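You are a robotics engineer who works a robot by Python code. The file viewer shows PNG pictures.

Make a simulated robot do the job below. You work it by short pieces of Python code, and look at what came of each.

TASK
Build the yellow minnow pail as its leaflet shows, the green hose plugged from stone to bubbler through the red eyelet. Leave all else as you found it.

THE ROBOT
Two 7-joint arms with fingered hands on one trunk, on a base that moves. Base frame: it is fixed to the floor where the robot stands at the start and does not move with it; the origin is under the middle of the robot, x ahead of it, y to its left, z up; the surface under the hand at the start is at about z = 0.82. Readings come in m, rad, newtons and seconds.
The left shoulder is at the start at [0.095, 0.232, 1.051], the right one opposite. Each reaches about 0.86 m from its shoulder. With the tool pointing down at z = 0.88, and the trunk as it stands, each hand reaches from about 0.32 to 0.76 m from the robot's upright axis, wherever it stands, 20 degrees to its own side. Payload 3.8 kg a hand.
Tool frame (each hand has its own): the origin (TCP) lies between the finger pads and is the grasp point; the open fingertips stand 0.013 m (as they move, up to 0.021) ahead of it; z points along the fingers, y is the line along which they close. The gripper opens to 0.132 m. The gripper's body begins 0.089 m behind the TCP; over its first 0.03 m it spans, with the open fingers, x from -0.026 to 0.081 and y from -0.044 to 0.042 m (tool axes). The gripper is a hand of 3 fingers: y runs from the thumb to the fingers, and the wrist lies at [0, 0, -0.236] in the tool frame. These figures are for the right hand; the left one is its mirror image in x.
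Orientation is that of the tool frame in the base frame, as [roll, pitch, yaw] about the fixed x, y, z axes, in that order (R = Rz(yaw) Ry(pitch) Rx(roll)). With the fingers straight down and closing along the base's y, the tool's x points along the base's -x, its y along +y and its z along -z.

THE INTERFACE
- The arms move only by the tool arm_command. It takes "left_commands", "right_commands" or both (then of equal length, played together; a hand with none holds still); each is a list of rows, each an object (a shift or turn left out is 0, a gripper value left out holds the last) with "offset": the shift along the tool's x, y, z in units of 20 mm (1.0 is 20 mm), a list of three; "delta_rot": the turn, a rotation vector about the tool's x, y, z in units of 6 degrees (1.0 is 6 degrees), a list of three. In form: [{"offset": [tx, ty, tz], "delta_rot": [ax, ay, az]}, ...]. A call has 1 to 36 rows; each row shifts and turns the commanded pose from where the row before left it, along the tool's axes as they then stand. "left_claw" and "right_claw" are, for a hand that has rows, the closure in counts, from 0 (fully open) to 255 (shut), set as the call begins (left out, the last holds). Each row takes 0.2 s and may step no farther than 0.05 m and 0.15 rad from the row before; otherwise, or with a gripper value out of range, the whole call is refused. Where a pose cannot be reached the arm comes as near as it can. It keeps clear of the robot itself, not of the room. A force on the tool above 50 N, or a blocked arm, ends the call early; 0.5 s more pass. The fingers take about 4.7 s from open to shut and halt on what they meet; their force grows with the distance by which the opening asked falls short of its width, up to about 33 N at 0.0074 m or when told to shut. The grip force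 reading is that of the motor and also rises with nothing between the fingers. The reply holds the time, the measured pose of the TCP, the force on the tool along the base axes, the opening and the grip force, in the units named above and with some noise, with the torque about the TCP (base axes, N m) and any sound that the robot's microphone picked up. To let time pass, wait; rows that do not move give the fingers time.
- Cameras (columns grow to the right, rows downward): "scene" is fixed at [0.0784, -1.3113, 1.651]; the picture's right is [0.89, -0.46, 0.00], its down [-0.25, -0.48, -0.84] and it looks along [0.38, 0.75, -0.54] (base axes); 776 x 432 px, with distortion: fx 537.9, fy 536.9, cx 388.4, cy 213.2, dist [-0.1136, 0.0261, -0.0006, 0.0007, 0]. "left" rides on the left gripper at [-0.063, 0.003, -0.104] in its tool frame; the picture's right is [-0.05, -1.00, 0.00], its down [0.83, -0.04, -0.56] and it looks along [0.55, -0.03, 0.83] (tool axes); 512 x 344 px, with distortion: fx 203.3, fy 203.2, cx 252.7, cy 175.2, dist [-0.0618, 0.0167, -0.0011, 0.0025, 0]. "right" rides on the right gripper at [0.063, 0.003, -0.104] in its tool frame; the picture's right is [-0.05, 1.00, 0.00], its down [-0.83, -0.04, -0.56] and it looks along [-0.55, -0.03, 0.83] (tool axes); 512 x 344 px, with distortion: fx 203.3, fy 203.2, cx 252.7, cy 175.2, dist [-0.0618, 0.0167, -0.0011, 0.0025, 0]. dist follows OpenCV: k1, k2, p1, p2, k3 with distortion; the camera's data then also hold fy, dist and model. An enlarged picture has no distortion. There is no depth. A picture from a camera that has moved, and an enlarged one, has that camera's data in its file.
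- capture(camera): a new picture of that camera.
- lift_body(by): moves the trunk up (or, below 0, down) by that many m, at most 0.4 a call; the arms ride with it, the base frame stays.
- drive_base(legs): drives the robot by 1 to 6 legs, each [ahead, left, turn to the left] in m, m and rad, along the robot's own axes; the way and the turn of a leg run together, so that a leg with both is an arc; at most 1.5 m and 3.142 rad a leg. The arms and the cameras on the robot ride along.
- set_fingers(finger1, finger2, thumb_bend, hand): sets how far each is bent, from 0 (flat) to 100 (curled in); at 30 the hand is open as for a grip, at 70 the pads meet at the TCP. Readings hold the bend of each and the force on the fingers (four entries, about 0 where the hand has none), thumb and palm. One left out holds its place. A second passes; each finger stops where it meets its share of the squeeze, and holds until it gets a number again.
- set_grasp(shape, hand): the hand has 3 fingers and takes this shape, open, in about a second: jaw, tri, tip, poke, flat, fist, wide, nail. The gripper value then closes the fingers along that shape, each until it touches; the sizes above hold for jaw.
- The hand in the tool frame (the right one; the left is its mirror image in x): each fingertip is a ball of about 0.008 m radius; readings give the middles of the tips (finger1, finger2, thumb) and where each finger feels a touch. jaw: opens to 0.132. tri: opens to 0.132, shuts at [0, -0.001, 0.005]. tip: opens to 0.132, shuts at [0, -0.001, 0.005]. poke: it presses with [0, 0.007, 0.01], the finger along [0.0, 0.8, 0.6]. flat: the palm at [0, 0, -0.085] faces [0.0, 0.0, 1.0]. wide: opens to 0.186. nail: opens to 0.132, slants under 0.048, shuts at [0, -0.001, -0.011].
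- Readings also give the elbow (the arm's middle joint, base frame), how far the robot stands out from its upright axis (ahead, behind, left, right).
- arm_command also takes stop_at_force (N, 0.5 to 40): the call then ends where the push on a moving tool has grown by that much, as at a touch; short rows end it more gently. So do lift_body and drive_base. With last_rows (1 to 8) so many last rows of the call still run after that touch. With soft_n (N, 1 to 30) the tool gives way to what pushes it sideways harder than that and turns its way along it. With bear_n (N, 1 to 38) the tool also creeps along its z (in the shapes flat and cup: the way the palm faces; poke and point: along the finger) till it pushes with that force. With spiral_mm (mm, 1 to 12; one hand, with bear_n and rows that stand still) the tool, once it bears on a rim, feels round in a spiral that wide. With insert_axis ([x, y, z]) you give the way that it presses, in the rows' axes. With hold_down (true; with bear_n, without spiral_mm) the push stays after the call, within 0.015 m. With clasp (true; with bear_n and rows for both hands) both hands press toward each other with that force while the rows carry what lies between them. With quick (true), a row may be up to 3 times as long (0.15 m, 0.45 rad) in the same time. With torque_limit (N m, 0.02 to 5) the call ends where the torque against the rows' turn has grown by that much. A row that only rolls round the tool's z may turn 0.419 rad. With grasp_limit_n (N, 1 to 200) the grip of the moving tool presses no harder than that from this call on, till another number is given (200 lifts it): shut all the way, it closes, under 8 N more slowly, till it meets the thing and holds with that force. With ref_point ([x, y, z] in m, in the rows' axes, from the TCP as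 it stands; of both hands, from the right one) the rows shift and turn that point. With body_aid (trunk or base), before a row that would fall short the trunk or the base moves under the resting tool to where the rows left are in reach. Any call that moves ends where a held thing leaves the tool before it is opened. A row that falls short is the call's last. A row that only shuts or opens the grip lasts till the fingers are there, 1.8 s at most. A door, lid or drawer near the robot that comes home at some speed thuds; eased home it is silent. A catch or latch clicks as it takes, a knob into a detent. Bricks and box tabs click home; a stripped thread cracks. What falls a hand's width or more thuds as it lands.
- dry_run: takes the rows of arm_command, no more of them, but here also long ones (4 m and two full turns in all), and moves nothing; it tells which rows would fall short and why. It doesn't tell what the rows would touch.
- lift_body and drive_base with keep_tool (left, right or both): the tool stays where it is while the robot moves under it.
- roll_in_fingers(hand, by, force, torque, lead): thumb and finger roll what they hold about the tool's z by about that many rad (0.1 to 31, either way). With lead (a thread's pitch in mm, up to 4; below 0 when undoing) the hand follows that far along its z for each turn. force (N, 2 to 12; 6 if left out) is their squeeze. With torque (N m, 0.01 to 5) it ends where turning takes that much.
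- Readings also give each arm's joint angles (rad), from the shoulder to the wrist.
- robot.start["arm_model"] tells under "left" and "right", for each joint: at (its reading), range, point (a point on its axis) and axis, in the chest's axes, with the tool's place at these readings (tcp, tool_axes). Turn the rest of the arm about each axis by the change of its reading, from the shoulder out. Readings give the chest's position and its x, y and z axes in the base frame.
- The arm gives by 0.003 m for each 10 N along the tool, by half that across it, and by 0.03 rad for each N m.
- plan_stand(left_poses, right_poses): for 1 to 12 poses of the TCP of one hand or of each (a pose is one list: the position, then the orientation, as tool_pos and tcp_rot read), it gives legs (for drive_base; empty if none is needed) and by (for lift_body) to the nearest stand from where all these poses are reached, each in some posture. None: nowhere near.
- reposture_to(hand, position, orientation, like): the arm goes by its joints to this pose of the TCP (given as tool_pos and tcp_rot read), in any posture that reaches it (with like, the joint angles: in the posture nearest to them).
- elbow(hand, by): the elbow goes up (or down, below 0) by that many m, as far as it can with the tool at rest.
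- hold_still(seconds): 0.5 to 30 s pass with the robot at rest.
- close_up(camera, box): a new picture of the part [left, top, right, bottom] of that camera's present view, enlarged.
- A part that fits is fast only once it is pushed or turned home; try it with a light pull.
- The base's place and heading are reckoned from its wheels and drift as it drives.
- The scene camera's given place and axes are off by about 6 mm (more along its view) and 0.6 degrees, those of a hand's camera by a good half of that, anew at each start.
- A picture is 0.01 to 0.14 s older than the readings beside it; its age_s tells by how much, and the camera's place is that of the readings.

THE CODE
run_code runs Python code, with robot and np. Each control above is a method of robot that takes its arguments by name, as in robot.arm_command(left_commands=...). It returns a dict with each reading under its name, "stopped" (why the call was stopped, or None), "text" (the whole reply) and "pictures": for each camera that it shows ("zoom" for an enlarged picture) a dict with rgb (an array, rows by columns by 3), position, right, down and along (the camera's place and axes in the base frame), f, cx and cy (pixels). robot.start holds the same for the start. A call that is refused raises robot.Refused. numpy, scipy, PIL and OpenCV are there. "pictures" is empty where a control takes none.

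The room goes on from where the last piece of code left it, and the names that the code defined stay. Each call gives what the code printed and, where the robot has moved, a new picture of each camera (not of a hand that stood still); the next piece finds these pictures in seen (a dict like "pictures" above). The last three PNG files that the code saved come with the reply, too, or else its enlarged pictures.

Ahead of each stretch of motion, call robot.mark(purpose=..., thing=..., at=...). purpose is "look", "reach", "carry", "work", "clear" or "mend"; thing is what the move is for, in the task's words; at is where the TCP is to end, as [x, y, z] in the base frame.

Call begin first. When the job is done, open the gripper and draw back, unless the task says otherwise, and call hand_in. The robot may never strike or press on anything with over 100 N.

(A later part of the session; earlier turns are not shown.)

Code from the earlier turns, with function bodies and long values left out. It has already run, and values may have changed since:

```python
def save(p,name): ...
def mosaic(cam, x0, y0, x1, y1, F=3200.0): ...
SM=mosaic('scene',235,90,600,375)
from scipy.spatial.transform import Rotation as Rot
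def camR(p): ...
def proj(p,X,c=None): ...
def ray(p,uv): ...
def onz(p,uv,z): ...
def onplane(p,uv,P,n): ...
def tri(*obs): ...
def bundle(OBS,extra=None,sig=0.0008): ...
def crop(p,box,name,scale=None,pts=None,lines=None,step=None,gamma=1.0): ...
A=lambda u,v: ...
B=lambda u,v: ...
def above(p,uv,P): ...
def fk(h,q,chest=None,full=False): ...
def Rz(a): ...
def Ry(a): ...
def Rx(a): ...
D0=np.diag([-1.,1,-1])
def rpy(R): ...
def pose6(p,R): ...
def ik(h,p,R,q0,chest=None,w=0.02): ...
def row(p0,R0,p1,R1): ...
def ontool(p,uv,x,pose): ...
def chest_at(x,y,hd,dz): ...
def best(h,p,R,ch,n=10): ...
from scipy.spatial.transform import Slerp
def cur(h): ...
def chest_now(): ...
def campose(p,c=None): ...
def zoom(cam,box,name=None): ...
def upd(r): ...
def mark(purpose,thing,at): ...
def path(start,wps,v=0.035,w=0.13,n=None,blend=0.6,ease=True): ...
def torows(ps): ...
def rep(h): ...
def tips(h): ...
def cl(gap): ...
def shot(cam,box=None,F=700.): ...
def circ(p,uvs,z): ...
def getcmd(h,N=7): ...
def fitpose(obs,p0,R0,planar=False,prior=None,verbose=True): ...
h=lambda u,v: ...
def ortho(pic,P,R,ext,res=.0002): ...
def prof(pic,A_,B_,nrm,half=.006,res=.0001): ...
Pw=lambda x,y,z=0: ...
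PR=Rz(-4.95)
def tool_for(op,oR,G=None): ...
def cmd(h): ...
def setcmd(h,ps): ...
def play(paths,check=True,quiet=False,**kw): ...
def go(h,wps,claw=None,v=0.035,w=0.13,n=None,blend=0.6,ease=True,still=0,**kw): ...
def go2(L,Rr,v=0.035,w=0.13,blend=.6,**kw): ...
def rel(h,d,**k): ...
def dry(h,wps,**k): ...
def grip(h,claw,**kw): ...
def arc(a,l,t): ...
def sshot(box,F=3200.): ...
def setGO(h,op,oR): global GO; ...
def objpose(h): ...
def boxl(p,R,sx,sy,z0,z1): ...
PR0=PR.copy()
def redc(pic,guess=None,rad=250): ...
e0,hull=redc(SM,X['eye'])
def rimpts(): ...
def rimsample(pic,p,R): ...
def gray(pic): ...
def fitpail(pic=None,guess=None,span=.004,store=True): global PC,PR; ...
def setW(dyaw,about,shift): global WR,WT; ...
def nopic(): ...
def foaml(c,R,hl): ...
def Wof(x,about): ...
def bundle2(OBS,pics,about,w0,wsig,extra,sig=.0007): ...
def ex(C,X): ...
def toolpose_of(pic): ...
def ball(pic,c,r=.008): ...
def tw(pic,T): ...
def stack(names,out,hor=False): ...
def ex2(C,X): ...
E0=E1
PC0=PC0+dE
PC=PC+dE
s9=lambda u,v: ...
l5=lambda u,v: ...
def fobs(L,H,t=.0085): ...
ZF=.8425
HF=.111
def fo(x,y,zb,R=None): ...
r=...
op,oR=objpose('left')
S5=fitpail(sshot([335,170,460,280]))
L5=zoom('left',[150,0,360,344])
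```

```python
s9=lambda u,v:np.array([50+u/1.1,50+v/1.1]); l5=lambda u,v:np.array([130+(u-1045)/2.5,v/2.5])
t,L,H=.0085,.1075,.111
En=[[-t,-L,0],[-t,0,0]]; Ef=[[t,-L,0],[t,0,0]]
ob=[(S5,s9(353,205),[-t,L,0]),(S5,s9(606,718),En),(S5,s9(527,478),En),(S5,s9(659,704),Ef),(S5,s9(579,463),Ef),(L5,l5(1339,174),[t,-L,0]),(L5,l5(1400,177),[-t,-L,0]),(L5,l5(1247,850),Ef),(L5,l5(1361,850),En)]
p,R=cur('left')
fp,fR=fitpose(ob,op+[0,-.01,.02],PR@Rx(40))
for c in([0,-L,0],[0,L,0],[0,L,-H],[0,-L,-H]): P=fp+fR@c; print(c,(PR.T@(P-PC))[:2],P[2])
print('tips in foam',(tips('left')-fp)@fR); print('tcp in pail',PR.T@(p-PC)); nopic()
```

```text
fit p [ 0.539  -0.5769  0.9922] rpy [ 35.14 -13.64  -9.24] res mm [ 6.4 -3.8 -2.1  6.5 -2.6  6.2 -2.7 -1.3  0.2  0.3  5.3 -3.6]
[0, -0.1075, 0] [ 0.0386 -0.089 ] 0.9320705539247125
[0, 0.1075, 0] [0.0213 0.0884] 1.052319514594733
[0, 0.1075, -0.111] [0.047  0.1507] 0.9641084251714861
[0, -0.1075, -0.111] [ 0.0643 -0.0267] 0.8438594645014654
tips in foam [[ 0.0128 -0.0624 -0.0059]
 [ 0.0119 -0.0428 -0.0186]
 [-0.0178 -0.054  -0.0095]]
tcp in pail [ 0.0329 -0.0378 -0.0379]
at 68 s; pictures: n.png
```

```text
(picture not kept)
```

```python
Eb=[[-t,-L,-H],[-t,L,-H]]
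ob=[(S5,s9(353,205),[-t,L,-H]),(S5,s9(396,340),Eb),(S5,s9(528,738),Eb)]+ob[1:]
fp,fR=fitpose(ob,op+[0,-.01,.02],PR@Rx(50))
for c in([0,-L,0],[0,L,0],[0,L,-H],[0,-L,-H]): P=fp+fR@c; print(c,(PR.T@(P-PC))[:2],P[2])
print('tips in foam',(tips('left')-fp)@fR); crop(S5,[50,0,1000,900],'a.png',scale=.8,lines=foaml(fp,fR,L))
```

```text
fit p [ 0.5352 -0.6075  0.9917] rpy [59.51 -9.46 -6.86] res mm [-0.4  0.2 -0.1 -0.2 -0.1 -0.1  0.  -0.3  0.5 -0.2 -0.1  0.4 -0.1  0.1]
[0, -0.1075, 0] [ 0.0428 -0.0861] 0.9002765308449892
[0, 0.1075, 0] [0.0152 0.0237] 1.083025683039997
[0, 0.1075, -0.111] [0.0269 0.1191] 1.0274699963813134
[0, -0.1075, -0.111] [0.0545 0.0093] 0.8447208441863058
tips in foam [[ 0.014  -0.0424 -0.0045]
 [ 0.014  -0.03   -0.0243]
 [-0.0162 -0.0377 -0.0135]]
a.png origin 50 0 scale 0.8
at 68 s; pictures: a.png
```

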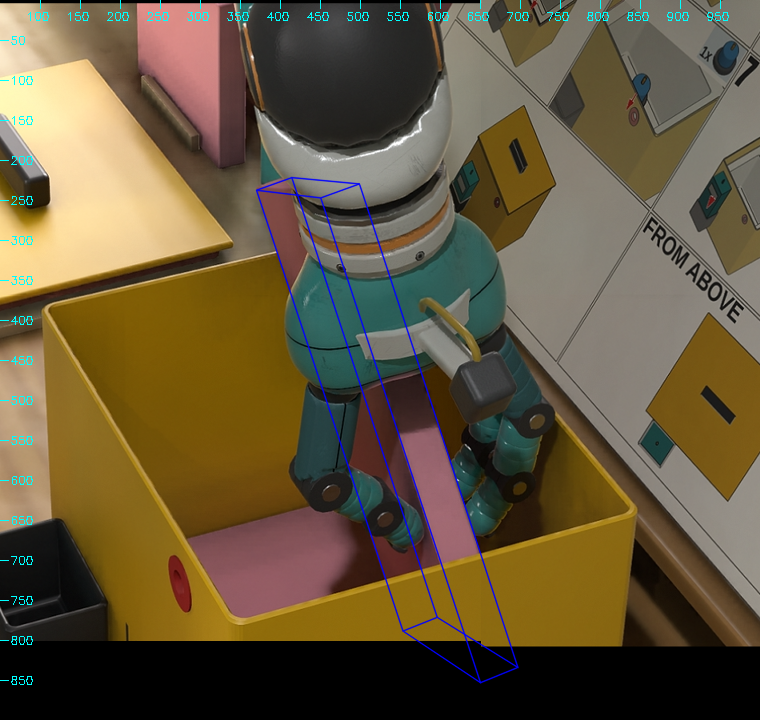

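```python
setGO('left',fp,fR)
PIV=np.array([0,-.037,-.0138]); p,R=cur('left'); pivT=R.T@(fp+fR@PIV-p); print(pivT)
Cc=Pw(.033,-.1115,0); Mf=np.array([0,-L+.019,-H])
def foam_at(th): Rf_=PR@Rx(th); return Cc-Rf_@Mf,Rf_
a1=tool_for(*foam_at(25)); print(a1[0],a1[1][:,2])
mark('mend','long side foam',a1[0])
p,R=cmd('left')
go('left',[(p+[0,0,.16],None),(a1[0]+[0,.01,.026],a1[1]),(a1[0]+[0,0,.004],a1[1])],v=.025,w=.1)
op,oR=objpose('left')
S5=sshot([345,130,480,290]); crop(S5,[0,0,1100,1100],'a.png',scale=.8,lines=foaml(op,oR,L))
```

```text
[-0.0004  0.0015  0.0043]
[ 0.5307 -0.6795  1.1083] [-0.0087 -0.5679 -0.823 ]
left t 71.2 p [ 0.5296 -0.6794  1.1123] x [ 0.047  0.823 -0.566] z [-0.011 -0.566 -0.824] F [0.5, -0.7, -0.9] T [-0.04, -0.03, 0.02] gap 0.014 gf 6.1 ff [3.3, 2.6, 0.0, 0.0, 6.1, 0.0] 
   q [1.778, 0.698, -1.049, 1.655, -1.599, 1.232, -1.304] bend [66.0, 65.0, 66.0] tips [[-0.0116, 0.0151, 0.0049], [0.0123, 0.0158, 0.0059], [-0.0002, -0.0162, 0.004]]
  > left_touch: [[-0.011, 0.0094, 0.0047], [0.0127, 0.0098, 0.0042], [-0.0001, -0.0094, 0.0044]]
  > left joints allow a turn about the tool's z of: [1.571, -4.363]
a.png origin 0 0 scale 0.8
at 71 s; pictures: scene, left, a.png
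```

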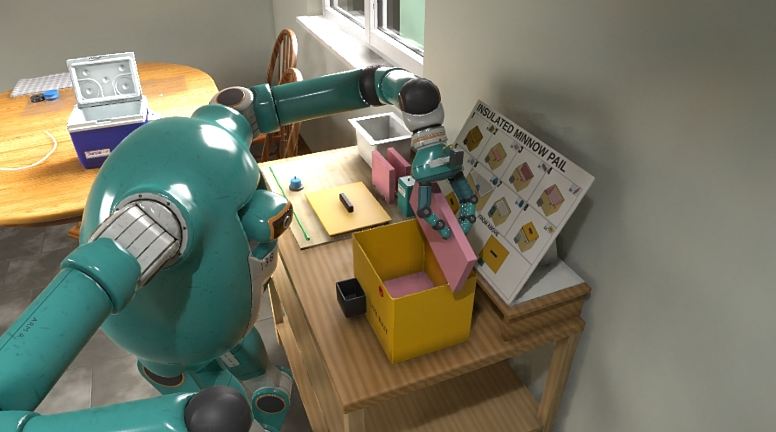

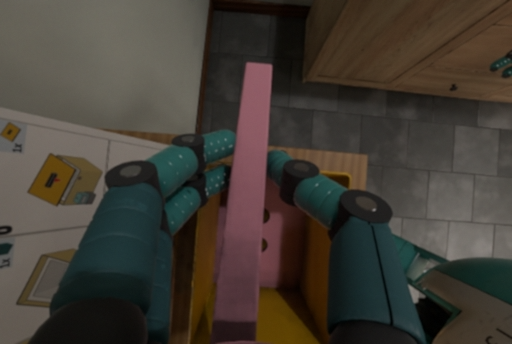

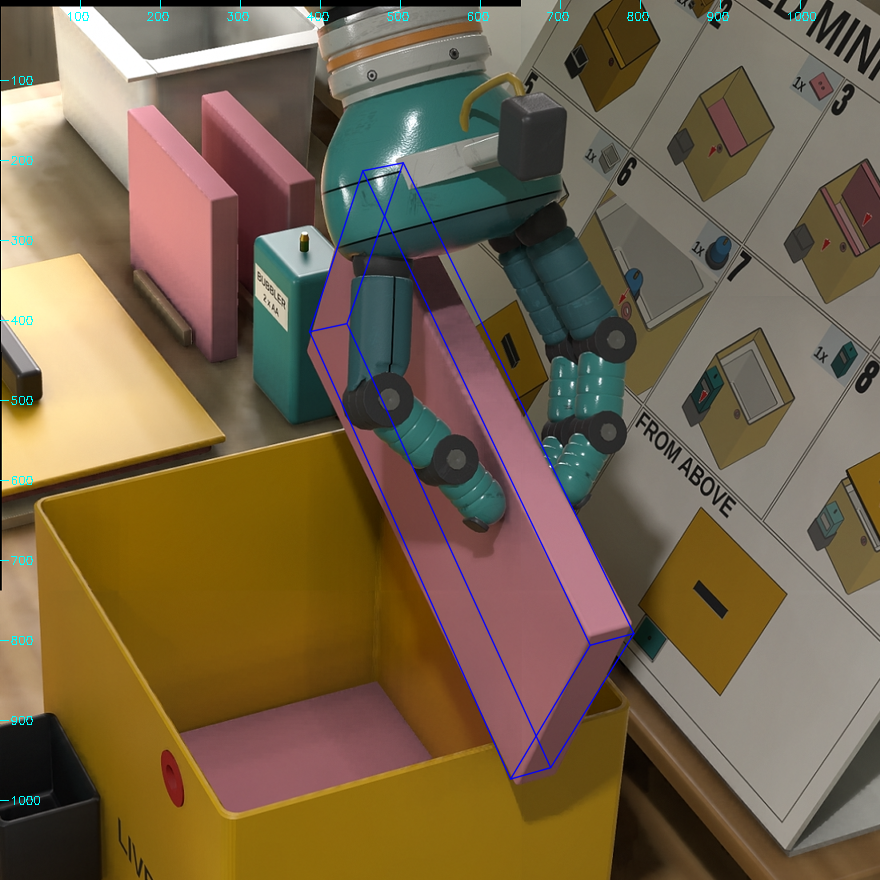

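```python
Rend=PR@Ry(-12)@Rz(-90)@D0
sl=Slerp([0,1],Rot.from_matrix([a1[1],Rend])); ps=[cmd('left')]
for s_ in np.linspace(0,1,15):
    fp_,fR_=foam_at(24*(1-s_)); R=sl(s_).as_matrix(); ps.append((fp_+fR_@PIV-R@pivT,R))
play({'left':ps})
op,oR=foam_at(0)
S5=fitpail(sshot([345,120,480,290])); crop(S5,[0,0,1000,1150],'a.png',scale=.9,lines=foaml(op,oR,L))
L5=zoom('left',[150,0,360,344]); crop(L5,[130,0,380,346],'b.png',scale=2.5,lines=foaml(op,oR,L)[:1]); stack(['a.png','b.png'],'ab.png',True)
```

```text
left t 74.5 p [ 0.5342 -0.6368  1.097 ] x [ 0.095  0.995 -0.003] z [ 0.201 -0.022 -0.979] F [0.4, 0.7, 0.9] T [-0.04, 0.02, 0.0] gap 0.0146 gf 5.5 ff [2.6, 3.4, 0.0, 0.0, 6.1, 0.0] 
   q [2.026, 0.473, -1.255, 1.36, -1.499, 1.721, -1.403] bend [66.0, 66.0, 65.0] tips [[-0.0118, 0.0137, 0.0058], [0.0125, 0.015, 0.0045], [-0.0002, -0.0162, 0.004]]
  > left_touch: [[-0.0107, 0.0085, 0.0049], [0.0121, 0.0086, 0.0038], [0.0009, -0.0102, 0.0043]]
  > left joints allow a turn about the tool's z of: [1.571, -4.363]
pail [ 0.5093 -0.5737  0.9951] yaw -5.38 score 0.6 moved [ 0.0064 -0.0038]
a.png origin 0 0 scale 0.9
b.png origin 130 0 scale 2.5
at 75 s; pictures: scene, left, ab.png
```

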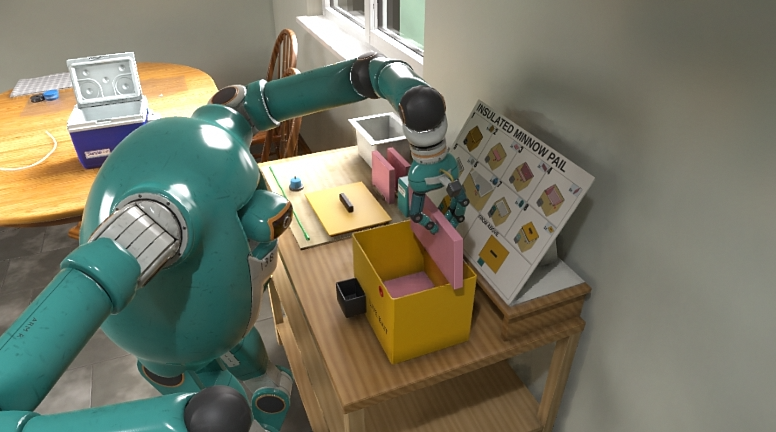

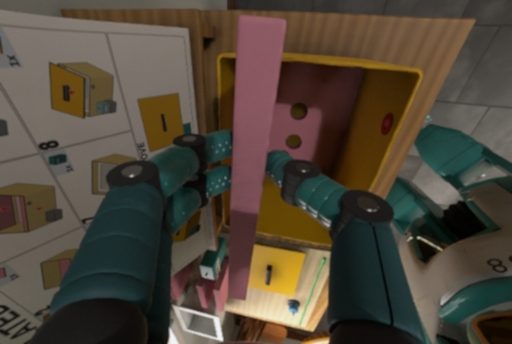

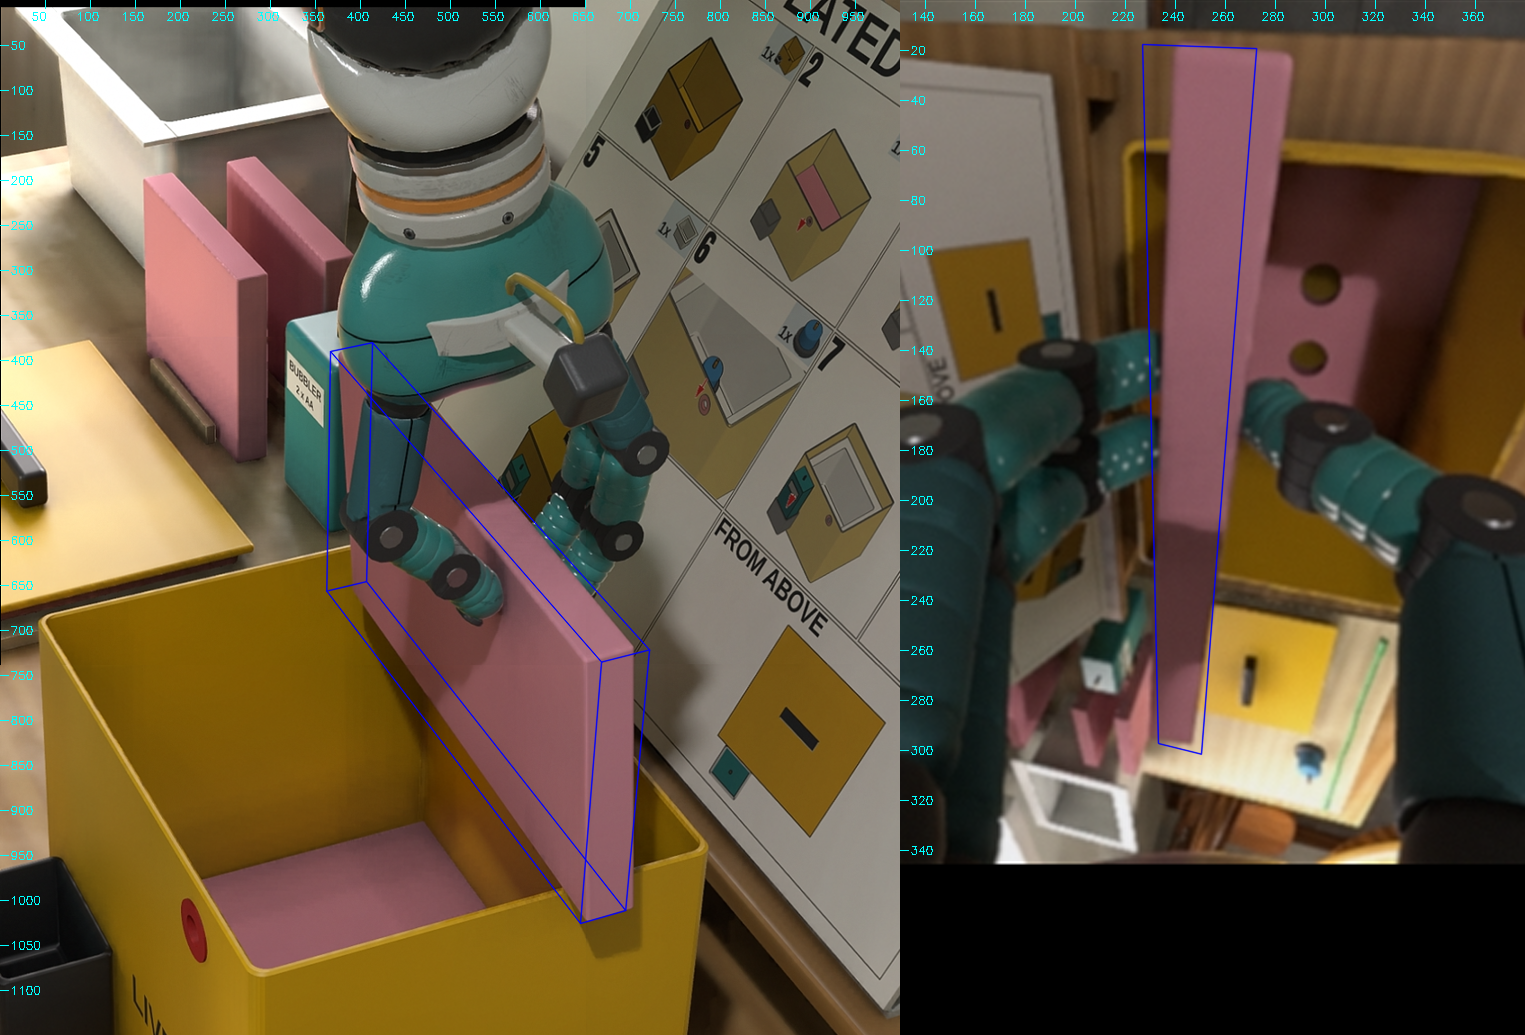

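```python
s9=lambda u,v:np.array([u,v])/.9; l5=lambda u,v:np.array([130+(u-900)/2.5,v/2.5]); L=.108
ob=[(S5,s9(584,657),[-t,-L,0]),(S5,s9(634,646),[t,-L,0]),(S5,s9(587,921),[-t,-L,-H]),(S5,s9(633,908),[t,-L,-H]),(S5,s9(337,354),[-t,L,0]),(S5,s9(353,590),[-t,L,-H]),(L5,l5(1174,47),[t,-L,0]),(L5,l5(1283,51),[-t,-L,0]),(L5,l5(1149,737),[t,L,0]),(L5,l5(1191,746),[-t,L,0])]
fp,fR=fitpose(ob,op,oR); print(PR.T@(fp-PC),'contact height',(fp+fR@Mf)[2]-PC[2])
setGO('left',fp,fR); p,R=cmd('left')
mark('carry','long side foam',fo(.033,0,ZF)[0])
def fb(x,y,z,roll=0,lean=0): R=PR@Rx(roll)@Ry(lean); return tool_for(Pw(x,y,z)+R@[0,0,H],R)
go('left',[(p+[0,0,.006],None),fb(.033,-.006,.007,-1.5),fb(.033,-.005,0,-2)],v=.008,w=.04)
op,oR=objpose('left')
S5=sshot([345,120,480,290]); crop(S5,[0,0,1000,1150],'a.png',scale=.9,lines=foaml(op,oR,L))
L5=zoom('left',[150,0,360,344]); crop(L5,[130,0,380,346],'b.png',scale=2.5,lines=foaml(op,oR,L)[:1]); stack(['a.png','b.png'],'ab.png',True)
save(zoom('left',[220,0,340,80]),'c.png')
```

```text
fit p [ 0.5395 -0.5988  1.1064] rpy [-1.14 -3.62 -7.73] res mm [ 0.9  0.6  0.3 -0.3  0.3  0.3 -0.   0.   0.5 -0.6 -0.2  0.7 -0.9 -0.7  1.3  1.3  0.2  0.4  0.2  0.2]
[ 0.0324 -0.0221  0.1113] contact height 0.002264816650556667
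left t 76.0 p [ 0.5383 -0.6161  1.0975] x [ 0.056  0.998 -0.014] z [ 0.134 -0.021 -0.991] F [-0.2, 0.0, -0.2] T [0.01, 0.0, 0.0] gap 0.0138 gf 6.2 ff [2.6, 3.1, 0.0, 0.0, 5.8, 0.0] 
   q [1.995, 0.541, -1.225, 1.408, -1.449, 1.726, -1.379] bend [66.0, 66.0, 66.0] tips [[-0.0118, 0.0137, 0.0058], [0.0125, 0.015, 0.0045], [-0.0002, -0.0162, 0.004]]
  > left_touch: [[-0.0115, 0.0075, 0.0049], [0.0116, 0.0091, 0.0053], [0.0006, -0.0099, 0.0053]]
  > left joints allow a turn about the tool's z of: [1.571, -4.363]
a.png origin 0 0 scale 0.9
b.png origin 130 0 scale 2.5
at 76 s; pictures: scene, left, ab.png, c.png
```

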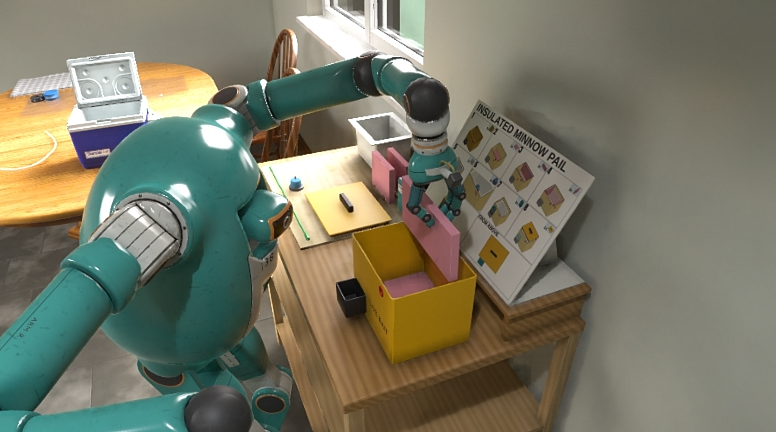

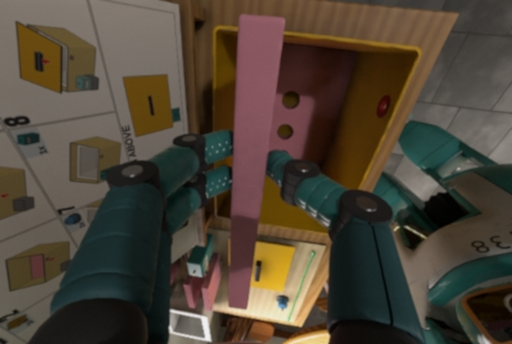

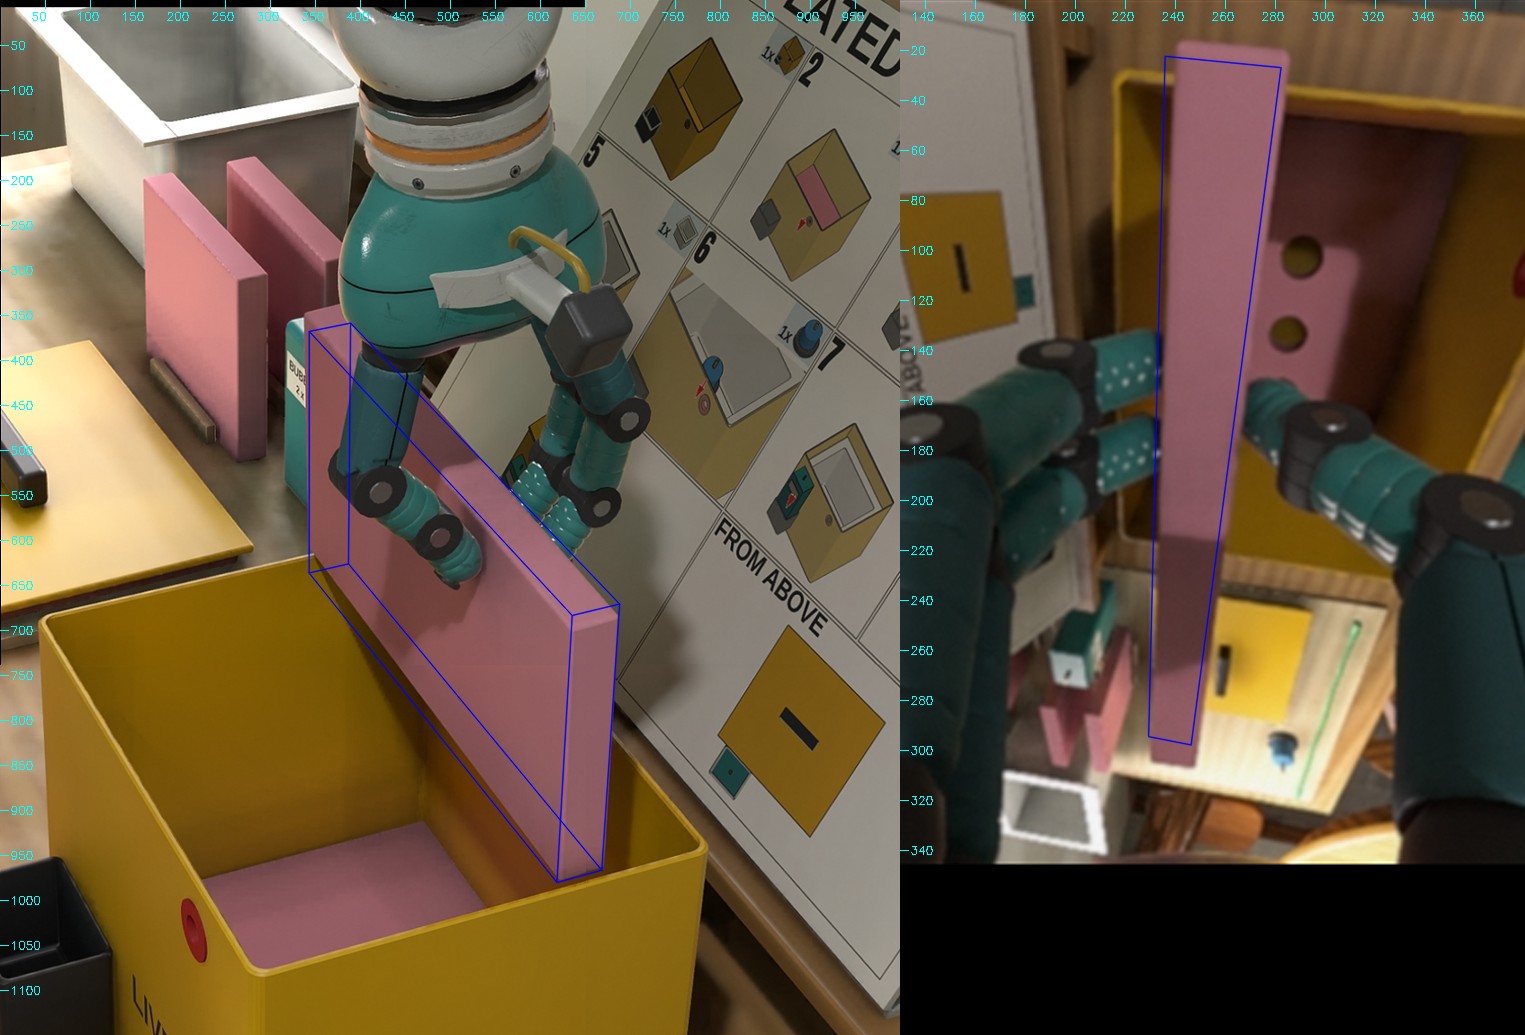

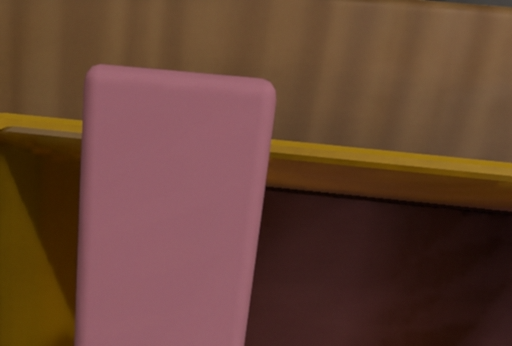

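```python
ob=[(S5,s9(571,630),[-t,-L,0]),(S5,s9(618,618),[t,-L,0]),(S5,s9(561,881),[-t,-L,-H]),(S5,s9(605,869),[t,-L,-H]),(S5,s9(304,313),[-t,L,0]),(S5,s9(309,554),[-t,L,-H]),(L5,l5(1177,40),[t,-L,0]),(L5,l5(1289,50),[-t,-L,0]),(L5,l5(1151,763),[t,L,0]),(L5,l5(1195,770),[-t,L,0])]
fp,fR=fitpose(ob,op,oR); print(PR.T@(fp-PC),[PR.T@(fp+fR@c-PC) for c in([0,L,-H],[0,-L,-H])])
fp2,fR2=fitpose(ob[:6],op,oR)
La=zoom('left',[290,20,410,100]); Lb=zoom('left',[255,205,340,262]); Lc=zoom('left',[190,30,275,130]); Ld=zoom('left',[350,90,435,150])
def rimcheck(pic,front=(),back=(),left=(),right=()):
    for y in front: print('front',y,prof(pic,Pw(-.088,y),Pw(-.088,y+.012),PR@[-1,0,0],.008))
    for y in back: print('back',y,prof(pic,Pw(.088,y),Pw(.088,y+.012),PR@[1,0,0],.008))
    for x in left: print('left',x,prof(pic,Pw(x,.113),Pw(x+.012,.113),PR@[0,1,0],.008))
    for x in right: print('right',x,prof(pic,Pw(x,-.113),Pw(x+.012,-.113),PR@[0,-1,0],.008))
rimcheck(La,right=(-.06,-.02)); rimcheck(Lb,left=(-.05,-.02)); rimcheck(Lc,back=(-.09,-.06)); rimcheck(Ld,front=(-.05,-.02))
print(PR.T@(campose(La)[0]-PC))
crop(S5,[280,540,460,680],'a.png',scale=3); crop(S5,[560,900,740,1040],'b.png',scale=3); stack(['a.png','b.png'],'ab.png',True)
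```

```text
fit p [ 0.5403 -0.58    1.1092] rpy [ 1.52 -2.38 -4.92] res mm [ 0.5 -0.1  0.2 -0.7 -0.   0.6 -0.3 -0.1 -0.1  0.7 -0.  -1.6  0.2  0.   0.1 -0.   0.1 -0.4  0.1 -0.6]
[ 0.0315 -0.0033  0.1141] [array([0.0351, 0.1076, 0.0061]), array([ 0.0371, -0.1083,  0.0004])]
fit p [ 0.5399 -0.5804  1.1094] rpy [ 1.37 -2.44 -5.  ] res mm [ 0.2 -0.1 -0.  -0.7  0.   0.8 -0.2  0.1 -0.1  1.   0.1 -1.1]
right -0.06 [(-1.6, 7.9), (-0.6, 10.7), (0.6, -4.4), (1.4, -10.1)]
right -0.02 [(-6.4, 8.5), (-1.6, 7.4), (-0.6, 13.2), (0.6, -3.3), (1.5, -12.8)]
left -0.05 [(-5.1, 8.7), (-3.2, -2.6), (-2.0, 3.3)]
left -0.02 [(-5.1, 6.9), (-2.0, -3.1)]
back -0.09 [(-4.6, 7.2), (-3.4, 3.0), (-2.1, -5.6)]
back -0.06 [(-3.4, 4.1), (-1.4, -9.9)]
front -0.05 [(-1.9, 9.3), (-0.5, 5.9), (1.2, -7.2)]
front -0.02 []
[ 0.0223 -0.1007  0.2048]
a.png origin 280 540 scale 3
b.png origin 560 900 scale 3
at 76 s; pictures: ab.png
```

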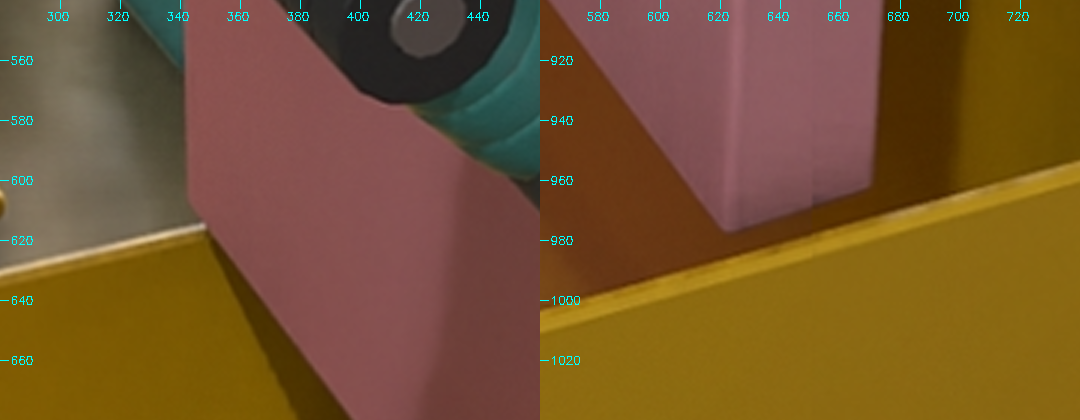

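```python
E1=onz(SM,e0,E0[2]+.0014); dE=E1-E0; print(dE); E0=E1; PC0=PC0+dE; PC=PC+dE; RIM0=rimsample(SM,PC0,PR0)
setGO('left',fp,fR)
before=zoom('left',[200,270,290,330])
go('left',[fb(.033,-.0008,.002),fb(.033,-.0005,-.010)],v=.004,w=.02,ease=False,blend=0)
op,oR=objpose('left'); print([PR.T@(op+oR@c-PC) for c in([0,L,-H],[0,-L,-H])])
S5=sshot([345,170,480,290]); crop(S5,[200,0,900,800],'a.png',scale=.9,lines=foaml(op,oR,L))
save(before,'b.png'); save(zoom('left',[200,270,290,330]),'c.png'); stack(['b.png','c.png'],'d.png'); stack(['a.png','d.png'],'ab.png',True)
```

```text
[-0.0012 -0.0017  0.0014]
left t 77.6 p [ 0.5393 -0.6164  1.088 ] x [ 0.067  0.997 -0.036] z [ 0.09  -0.042 -0.995] F [-0.2, 0.3, -0.2] T [-0.01, 0.02, -0.04] gap 0.0138 gf 6.1 ff [2.5, 3.1, 0.0, 0.1, 5.6, 0.0] 
   q [1.957, 0.559, -1.213, 1.419, -1.44, 1.696, -1.396] bend [66.0, 66.0, 66.0] tips [[-0.0118, 0.0137, 0.0058], [0.0125, 0.015, 0.0045], [-0.0002, -0.0162, 0.004]]
  > left_touch: [[-0.0106, 0.008, 0.0048], [0.0125, 0.0089, 0.0037], [-0.0007, -0.0101, 0.005]]
  > left joints allow a turn about the tool's z of: [1.571, -5.061]
[array([ 0.0348,  0.1069, -0.0082]), array([ 0.034 , -0.1091, -0.0089])]
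a.png origin 200 0 scale 0.9
at 78 s; pictures: scene, left, ab.png
```

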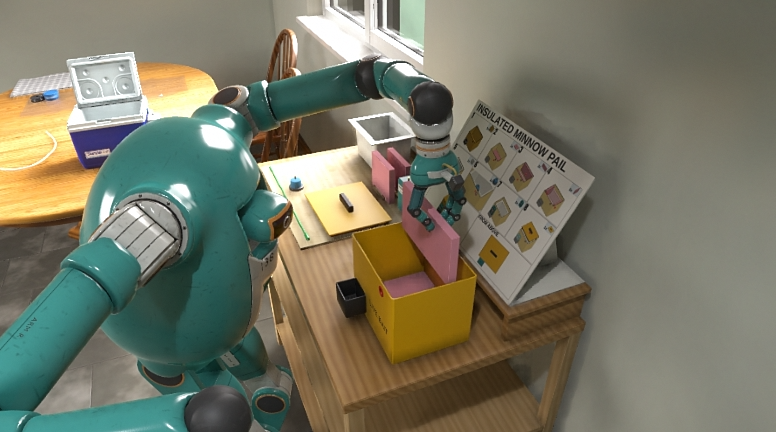

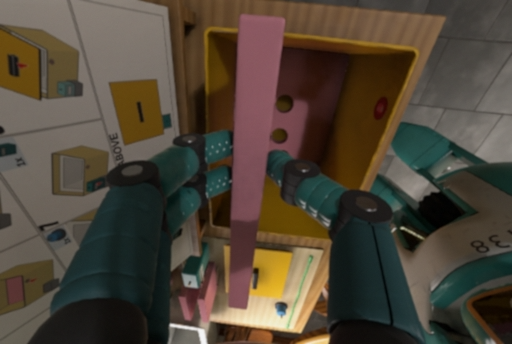

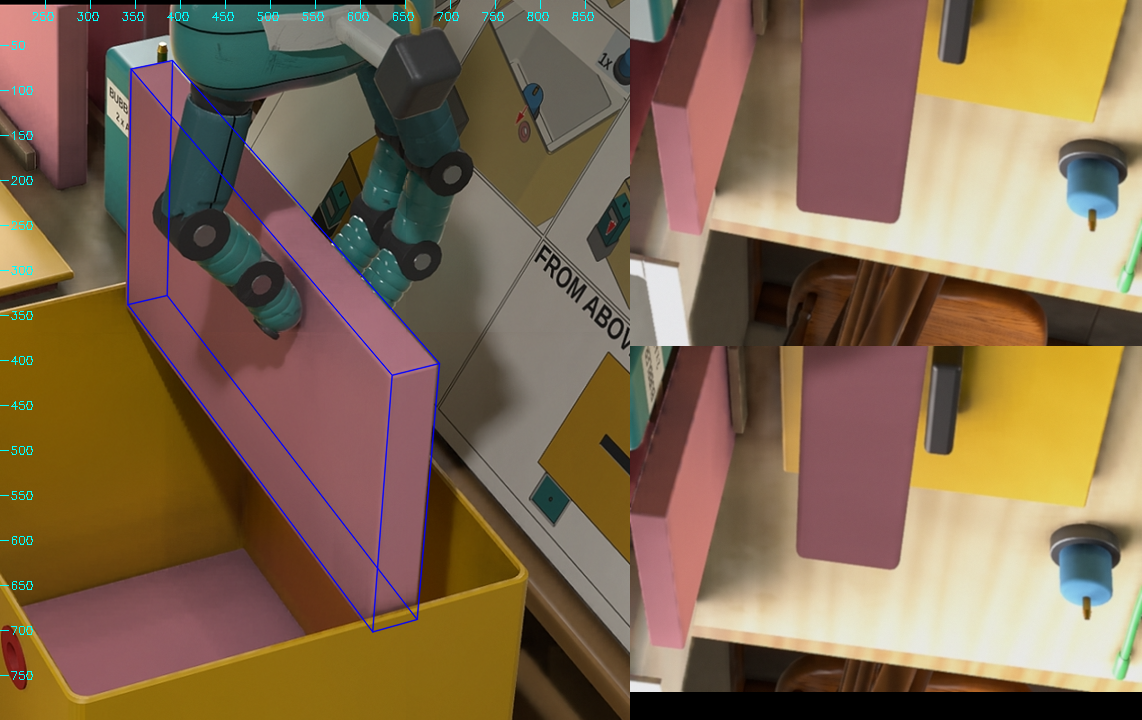

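```python
ZF=.8440; dz=ZF-PC[2]
go('left',[fb(.036,0,dz+.06,0,-2.5),fb(.037,0,dz+.006,0,-3)],v=.02,quiet=True)
r=go('left',[fb(.037,0,dz-.001,0,-3)],v=.002,ease=False,stop_at_force=1.2)
op,oR=objpose('left'); print(PR.T@(op-PC),op[2]-HF,np.degrees(rpy(oR)))
S5=zoom('scene',[340,180,490,300]); crop(S5,[120,0,660,436],'a.png',scale=1.4,lines=foaml(op,oR,L)[:1]); save(zoom('left',[200,270,290,330]),'c.png'); stack(['a.png','c.png'],'ab.png',True); cmd('left');
```

```text
left t 81.3 p [ 0.5372 -0.6148  0.9438] x [ 0.065  0.997 -0.036] z [ 0.139 -0.045 -0.989] F [0.5, -0.7, 1.1] T [0.03, 0.03, -0.01] gap 0.0138 gf 5.8 ff [3.0, 2.9, 0.1, 0.1, 5.7, 0.0] 
   q [1.758, 0.518, -1.36, 1.553, -1.667, 1.496, -1.285] bend [66.0, 66.0, 66.0] tips [[-0.0123, 0.0138, 0.005], [0.0125, 0.015, 0.0045], [-0.0002, -0.0162, 0.004]]
STOPPED: stopped in row 4 (left hand): the force on the tool changed by as much as was asked; the commanded pose now lies on the row's line, as far along as the tool got
  > left_touch: [[-0.0106, 0.0077, 0.0054], [0.012, 0.0092, 0.0046], [-0.0001, -0.0089, 0.005]]
  > left joints allow a turn about the tool's z of: [1.571, -4.363]
  > stopped in row 4 (left hand): the force on the tool changed by as much as was asked; the commanded pose now lies on the row's line, as far along as the tool got
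[ 0.0315 -0.0001 -0.0418] 0.8437450989639174 [ 0.2681 -2.8207 -5.3688]
a.png origin 120 0 scale 1.4
at 81 s; pictures: scene, left, ab.png
```

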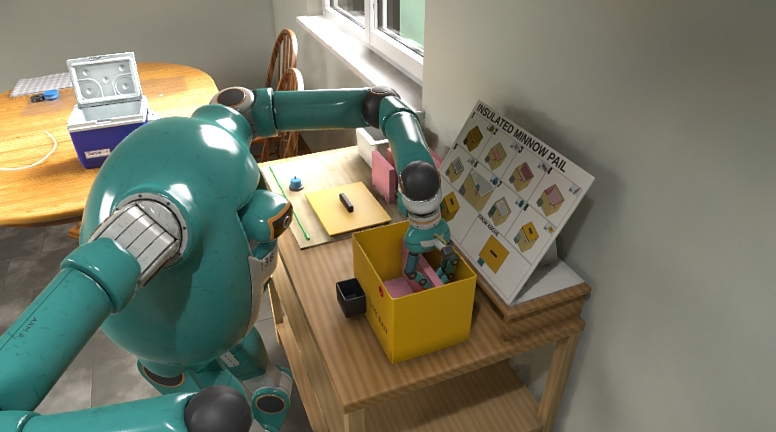

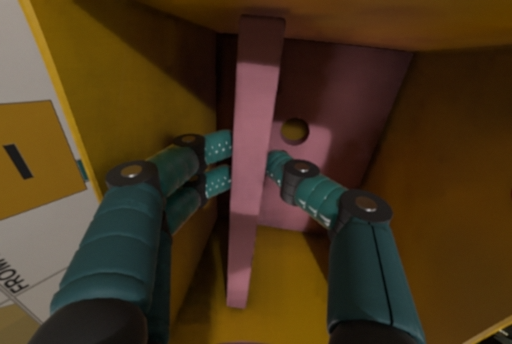

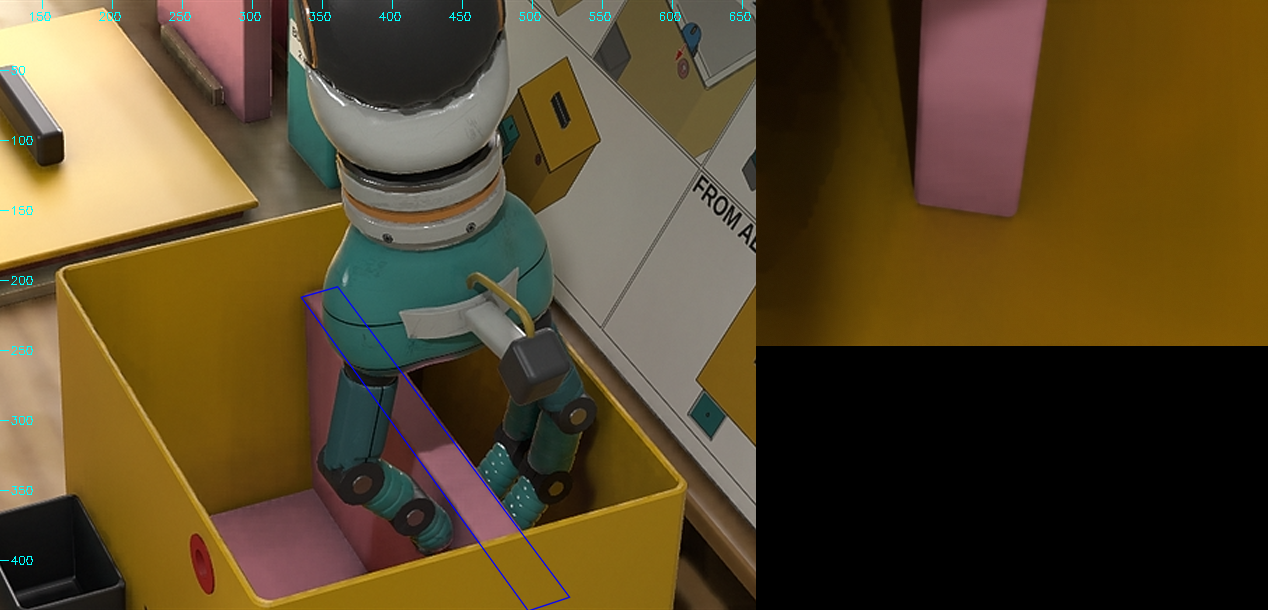

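```python
ZF=.8437; dz=ZF-PC[2]
grip('left',cl(.029))
p,R=cmd('left')
def pushpose(dirdeg,d,hh,tilt,lat=.022):
    Rd=PR@Rz(dirdeg); return PC+Rd@[d,lat,dz+hh+.005],Rd@Ry(-tilt)@Rz(180)@D0
mark('work','long side foam',pushpose(0,.048,.016,6)[0])
go('left',[(p+[0.0005,0,.032],None),(Pw(.012,-.01,-.015),PR@Rz(-125)@D0),pushpose(0,.002,.115,2)],v=.012,w=.14)
S5=zoom('scene',[340,180,490,300]); crop(S5,[120,0,660,436],'a.png',scale=1.4,lines=foaml(Pw(.037,0,dz+H),PR,L)[:1])
```

```text
left t 82.5 p [ 0.5372 -0.6148  0.9435] x [ 0.065  0.997 -0.036] z [ 0.139 -0.045 -0.989] F [0.4, 0.6, 0.4] T [0.0, -0.02, -0.01] gap 0.0275 gf 0.0 ff [0.1, 0.0, 0.0, 0.1, 0.0, 0.1] 
   q [1.758, 0.518, -1.361, 1.555, -1.669, 1.496, -1.285] bend [61.0, 61.0, 62.0] tips [[-0.0126, 0.0226, 0.0061], [0.0116, 0.0221, 0.0044], [0.001, -0.0227, 0.0041]]
  > left joints allow a turn about the tool's z of: [1.571, -4.363]
left t 86.2 p [ 0.5117 -0.5537  0.9625] x [ 0.995 -0.094  0.031] z [ 0.031 -0.002 -1.   ] F [-0.3, 0.3, -0.4] T [0.04, -0.01, 0.0] gap 0.0274 gf 0.0 ff [0.0, 0.0, 0.1, 0.0, 0.1, 0.1] 
   q [1.712, 0.665, -1.276, 1.765, -1.552, 1.571, -2.834] bend [61.0, 61.0, 62.0] tips [[-0.0126, 0.0226, 0.0061], [0.0116, 0.0221, 0.0044], [0.001, -0.0227, 0.0041]]
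  > left joints allow a turn about the tool's z of: [0.175, -5.76]
a.png origin 120 0 scale 1.4
at 86 s; pictures: scene, left, a.png
```

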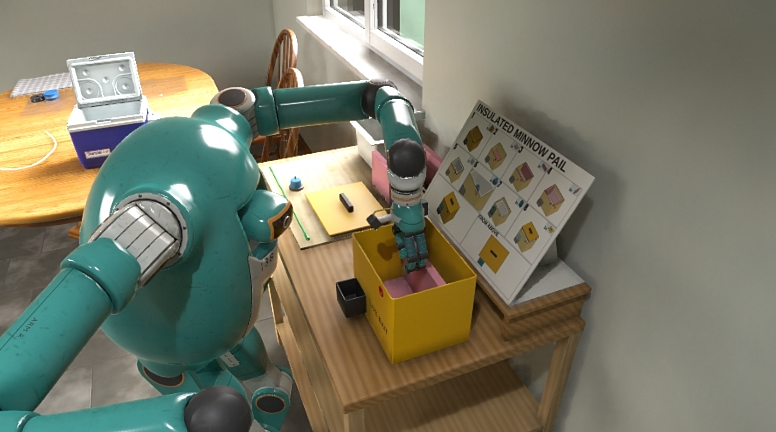

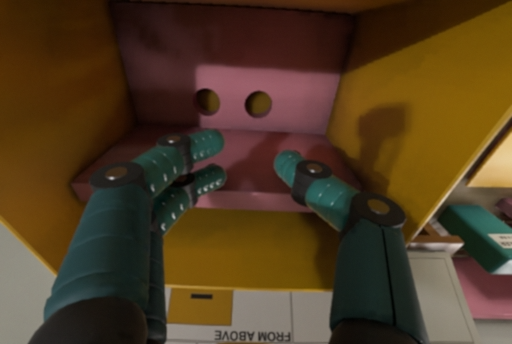

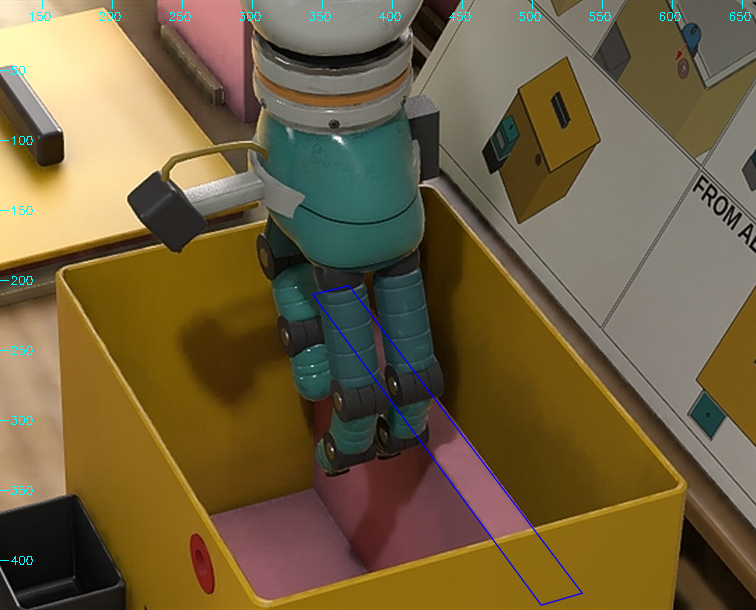

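```python
p,R=cur('left')
for yy in(-.007,.013): P=onplane(S5,(120+128/1.4,190/1.4),p+R[:,1]*yy,R[:,1]); print('camera corner',R.T@(P-p))
print('tcp',PR.T@(p-PC))
Lq=zoom('left',[100,0,400,230]); q=proj(Lq,np.array([Pw(.0285,.05,dz)]))
print('foam foot',prof(Lq,Pw(.0285,.03,dz),Pw(.0285,.09,dz),PR@[1,0,0],.008))
go('left',[pushpose(0,.002,.062,1.5)],v=.02,quiet=True)
r=go('left',[pushpose(0,.002,.016,1.5)],v=.005,ease=False,stop_at_force=2.5)
save(zoom('scene',[340,180,490,300]),'a.png')
```

```text
camera corner [-0.0805 -0.007  -0.1261]
camera corner [-0.087   0.013  -0.1404]
tcp [ 0.0015  0.0219 -0.034 ]
foam foot [(-1.9, -0.7), (0.9, -2.4)]
left t 89.9 p [ 0.5115 -0.5535  0.8657] x [ 0.995 -0.09   0.033] z [ 0.033 -0.004 -0.999] F [1.4, -0.4, 0.2] T [0.01, 0.0, -0.01] gap 0.0274 gf 0.0 ff [0.1, 0.1, 0.0, 0.0, 0.0, 0.0] 
   q [1.567, 0.606, -1.388, 1.73, -1.724, 1.44, -2.833] bend [61.0, 61.0, 62.0] tips [[-0.0126, 0.0226, 0.0061], [0.0116, 0.0221, 0.0044], [0.001, -0.0227, 0.0041]]
  > left joints allow a turn about the tool's z of: [0.175, -6.109]
at 90 s; pictures: scene, left, a.png
```

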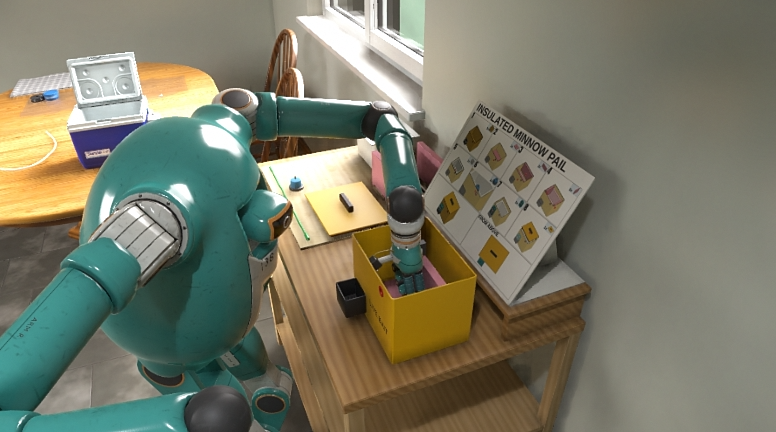

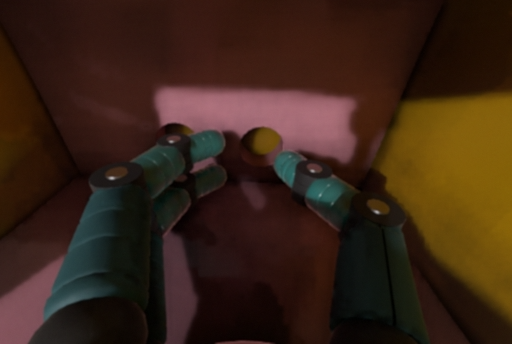

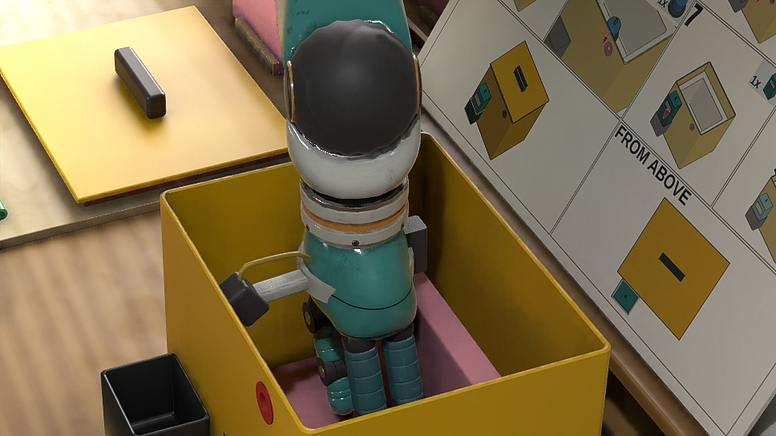

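```python
r=go('left',[pushpose(0,.016,.014,5),pushpose(0,.048,.014,7)],v=.005,w=.03)
S5=fitpail(sshot([335,195,460,280])); crop(S5,[100,0,950,750],'a.png',scale=.9,lines=foaml(Pw(.0765,0,dz+H),PR,L)[:1])
Lq=zoom('left',[60,100,420,260]); crop(Lq,[0,0,512,346],'b.png',scale=1.6,gamma=.55,lines=[[Pw(.068,.108,dz),Pw(.068,-.108,dz)]]); stack(['a.png','b.png'],'ab.png',True)
```

```text
left t 92.5 p [ 0.5571 -0.5568  0.8618] x [ 0.989 -0.092  0.116] z [ 0.115 -0.011 -0.993] F [-1.1, -0.1, 0.0] T [0.02, -0.01, -0.05] gap 0.0274 gf 0.0 ff [0.0, 1.0, 0.0, 0.0, 0.0, 0.0] 
   q [1.581, 0.621, -1.414, 1.656, -1.784, 1.422, -2.904] bend [61.0, 61.0, 62.0] tips [[-0.0126, 0.0226, 0.0061], [0.0125, 0.0233, 0.004], [0.001, -0.0227, 0.0041]]
  > left_touch: [-, [0.0183, 0.0237, 0.0056], -]
  > left joints allow a turn about the tool's z of: [0.0, -6.109]
pail [ 0.5081 -0.5755  0.9965] yaw -5.37 score 0.71 moved [ 0.0064 -0.0039]
a.png origin 100 0 scale 0.9
b.png origin 0 0 scale 1.6
at 92 s; pictures: scene, left, ab.png
```

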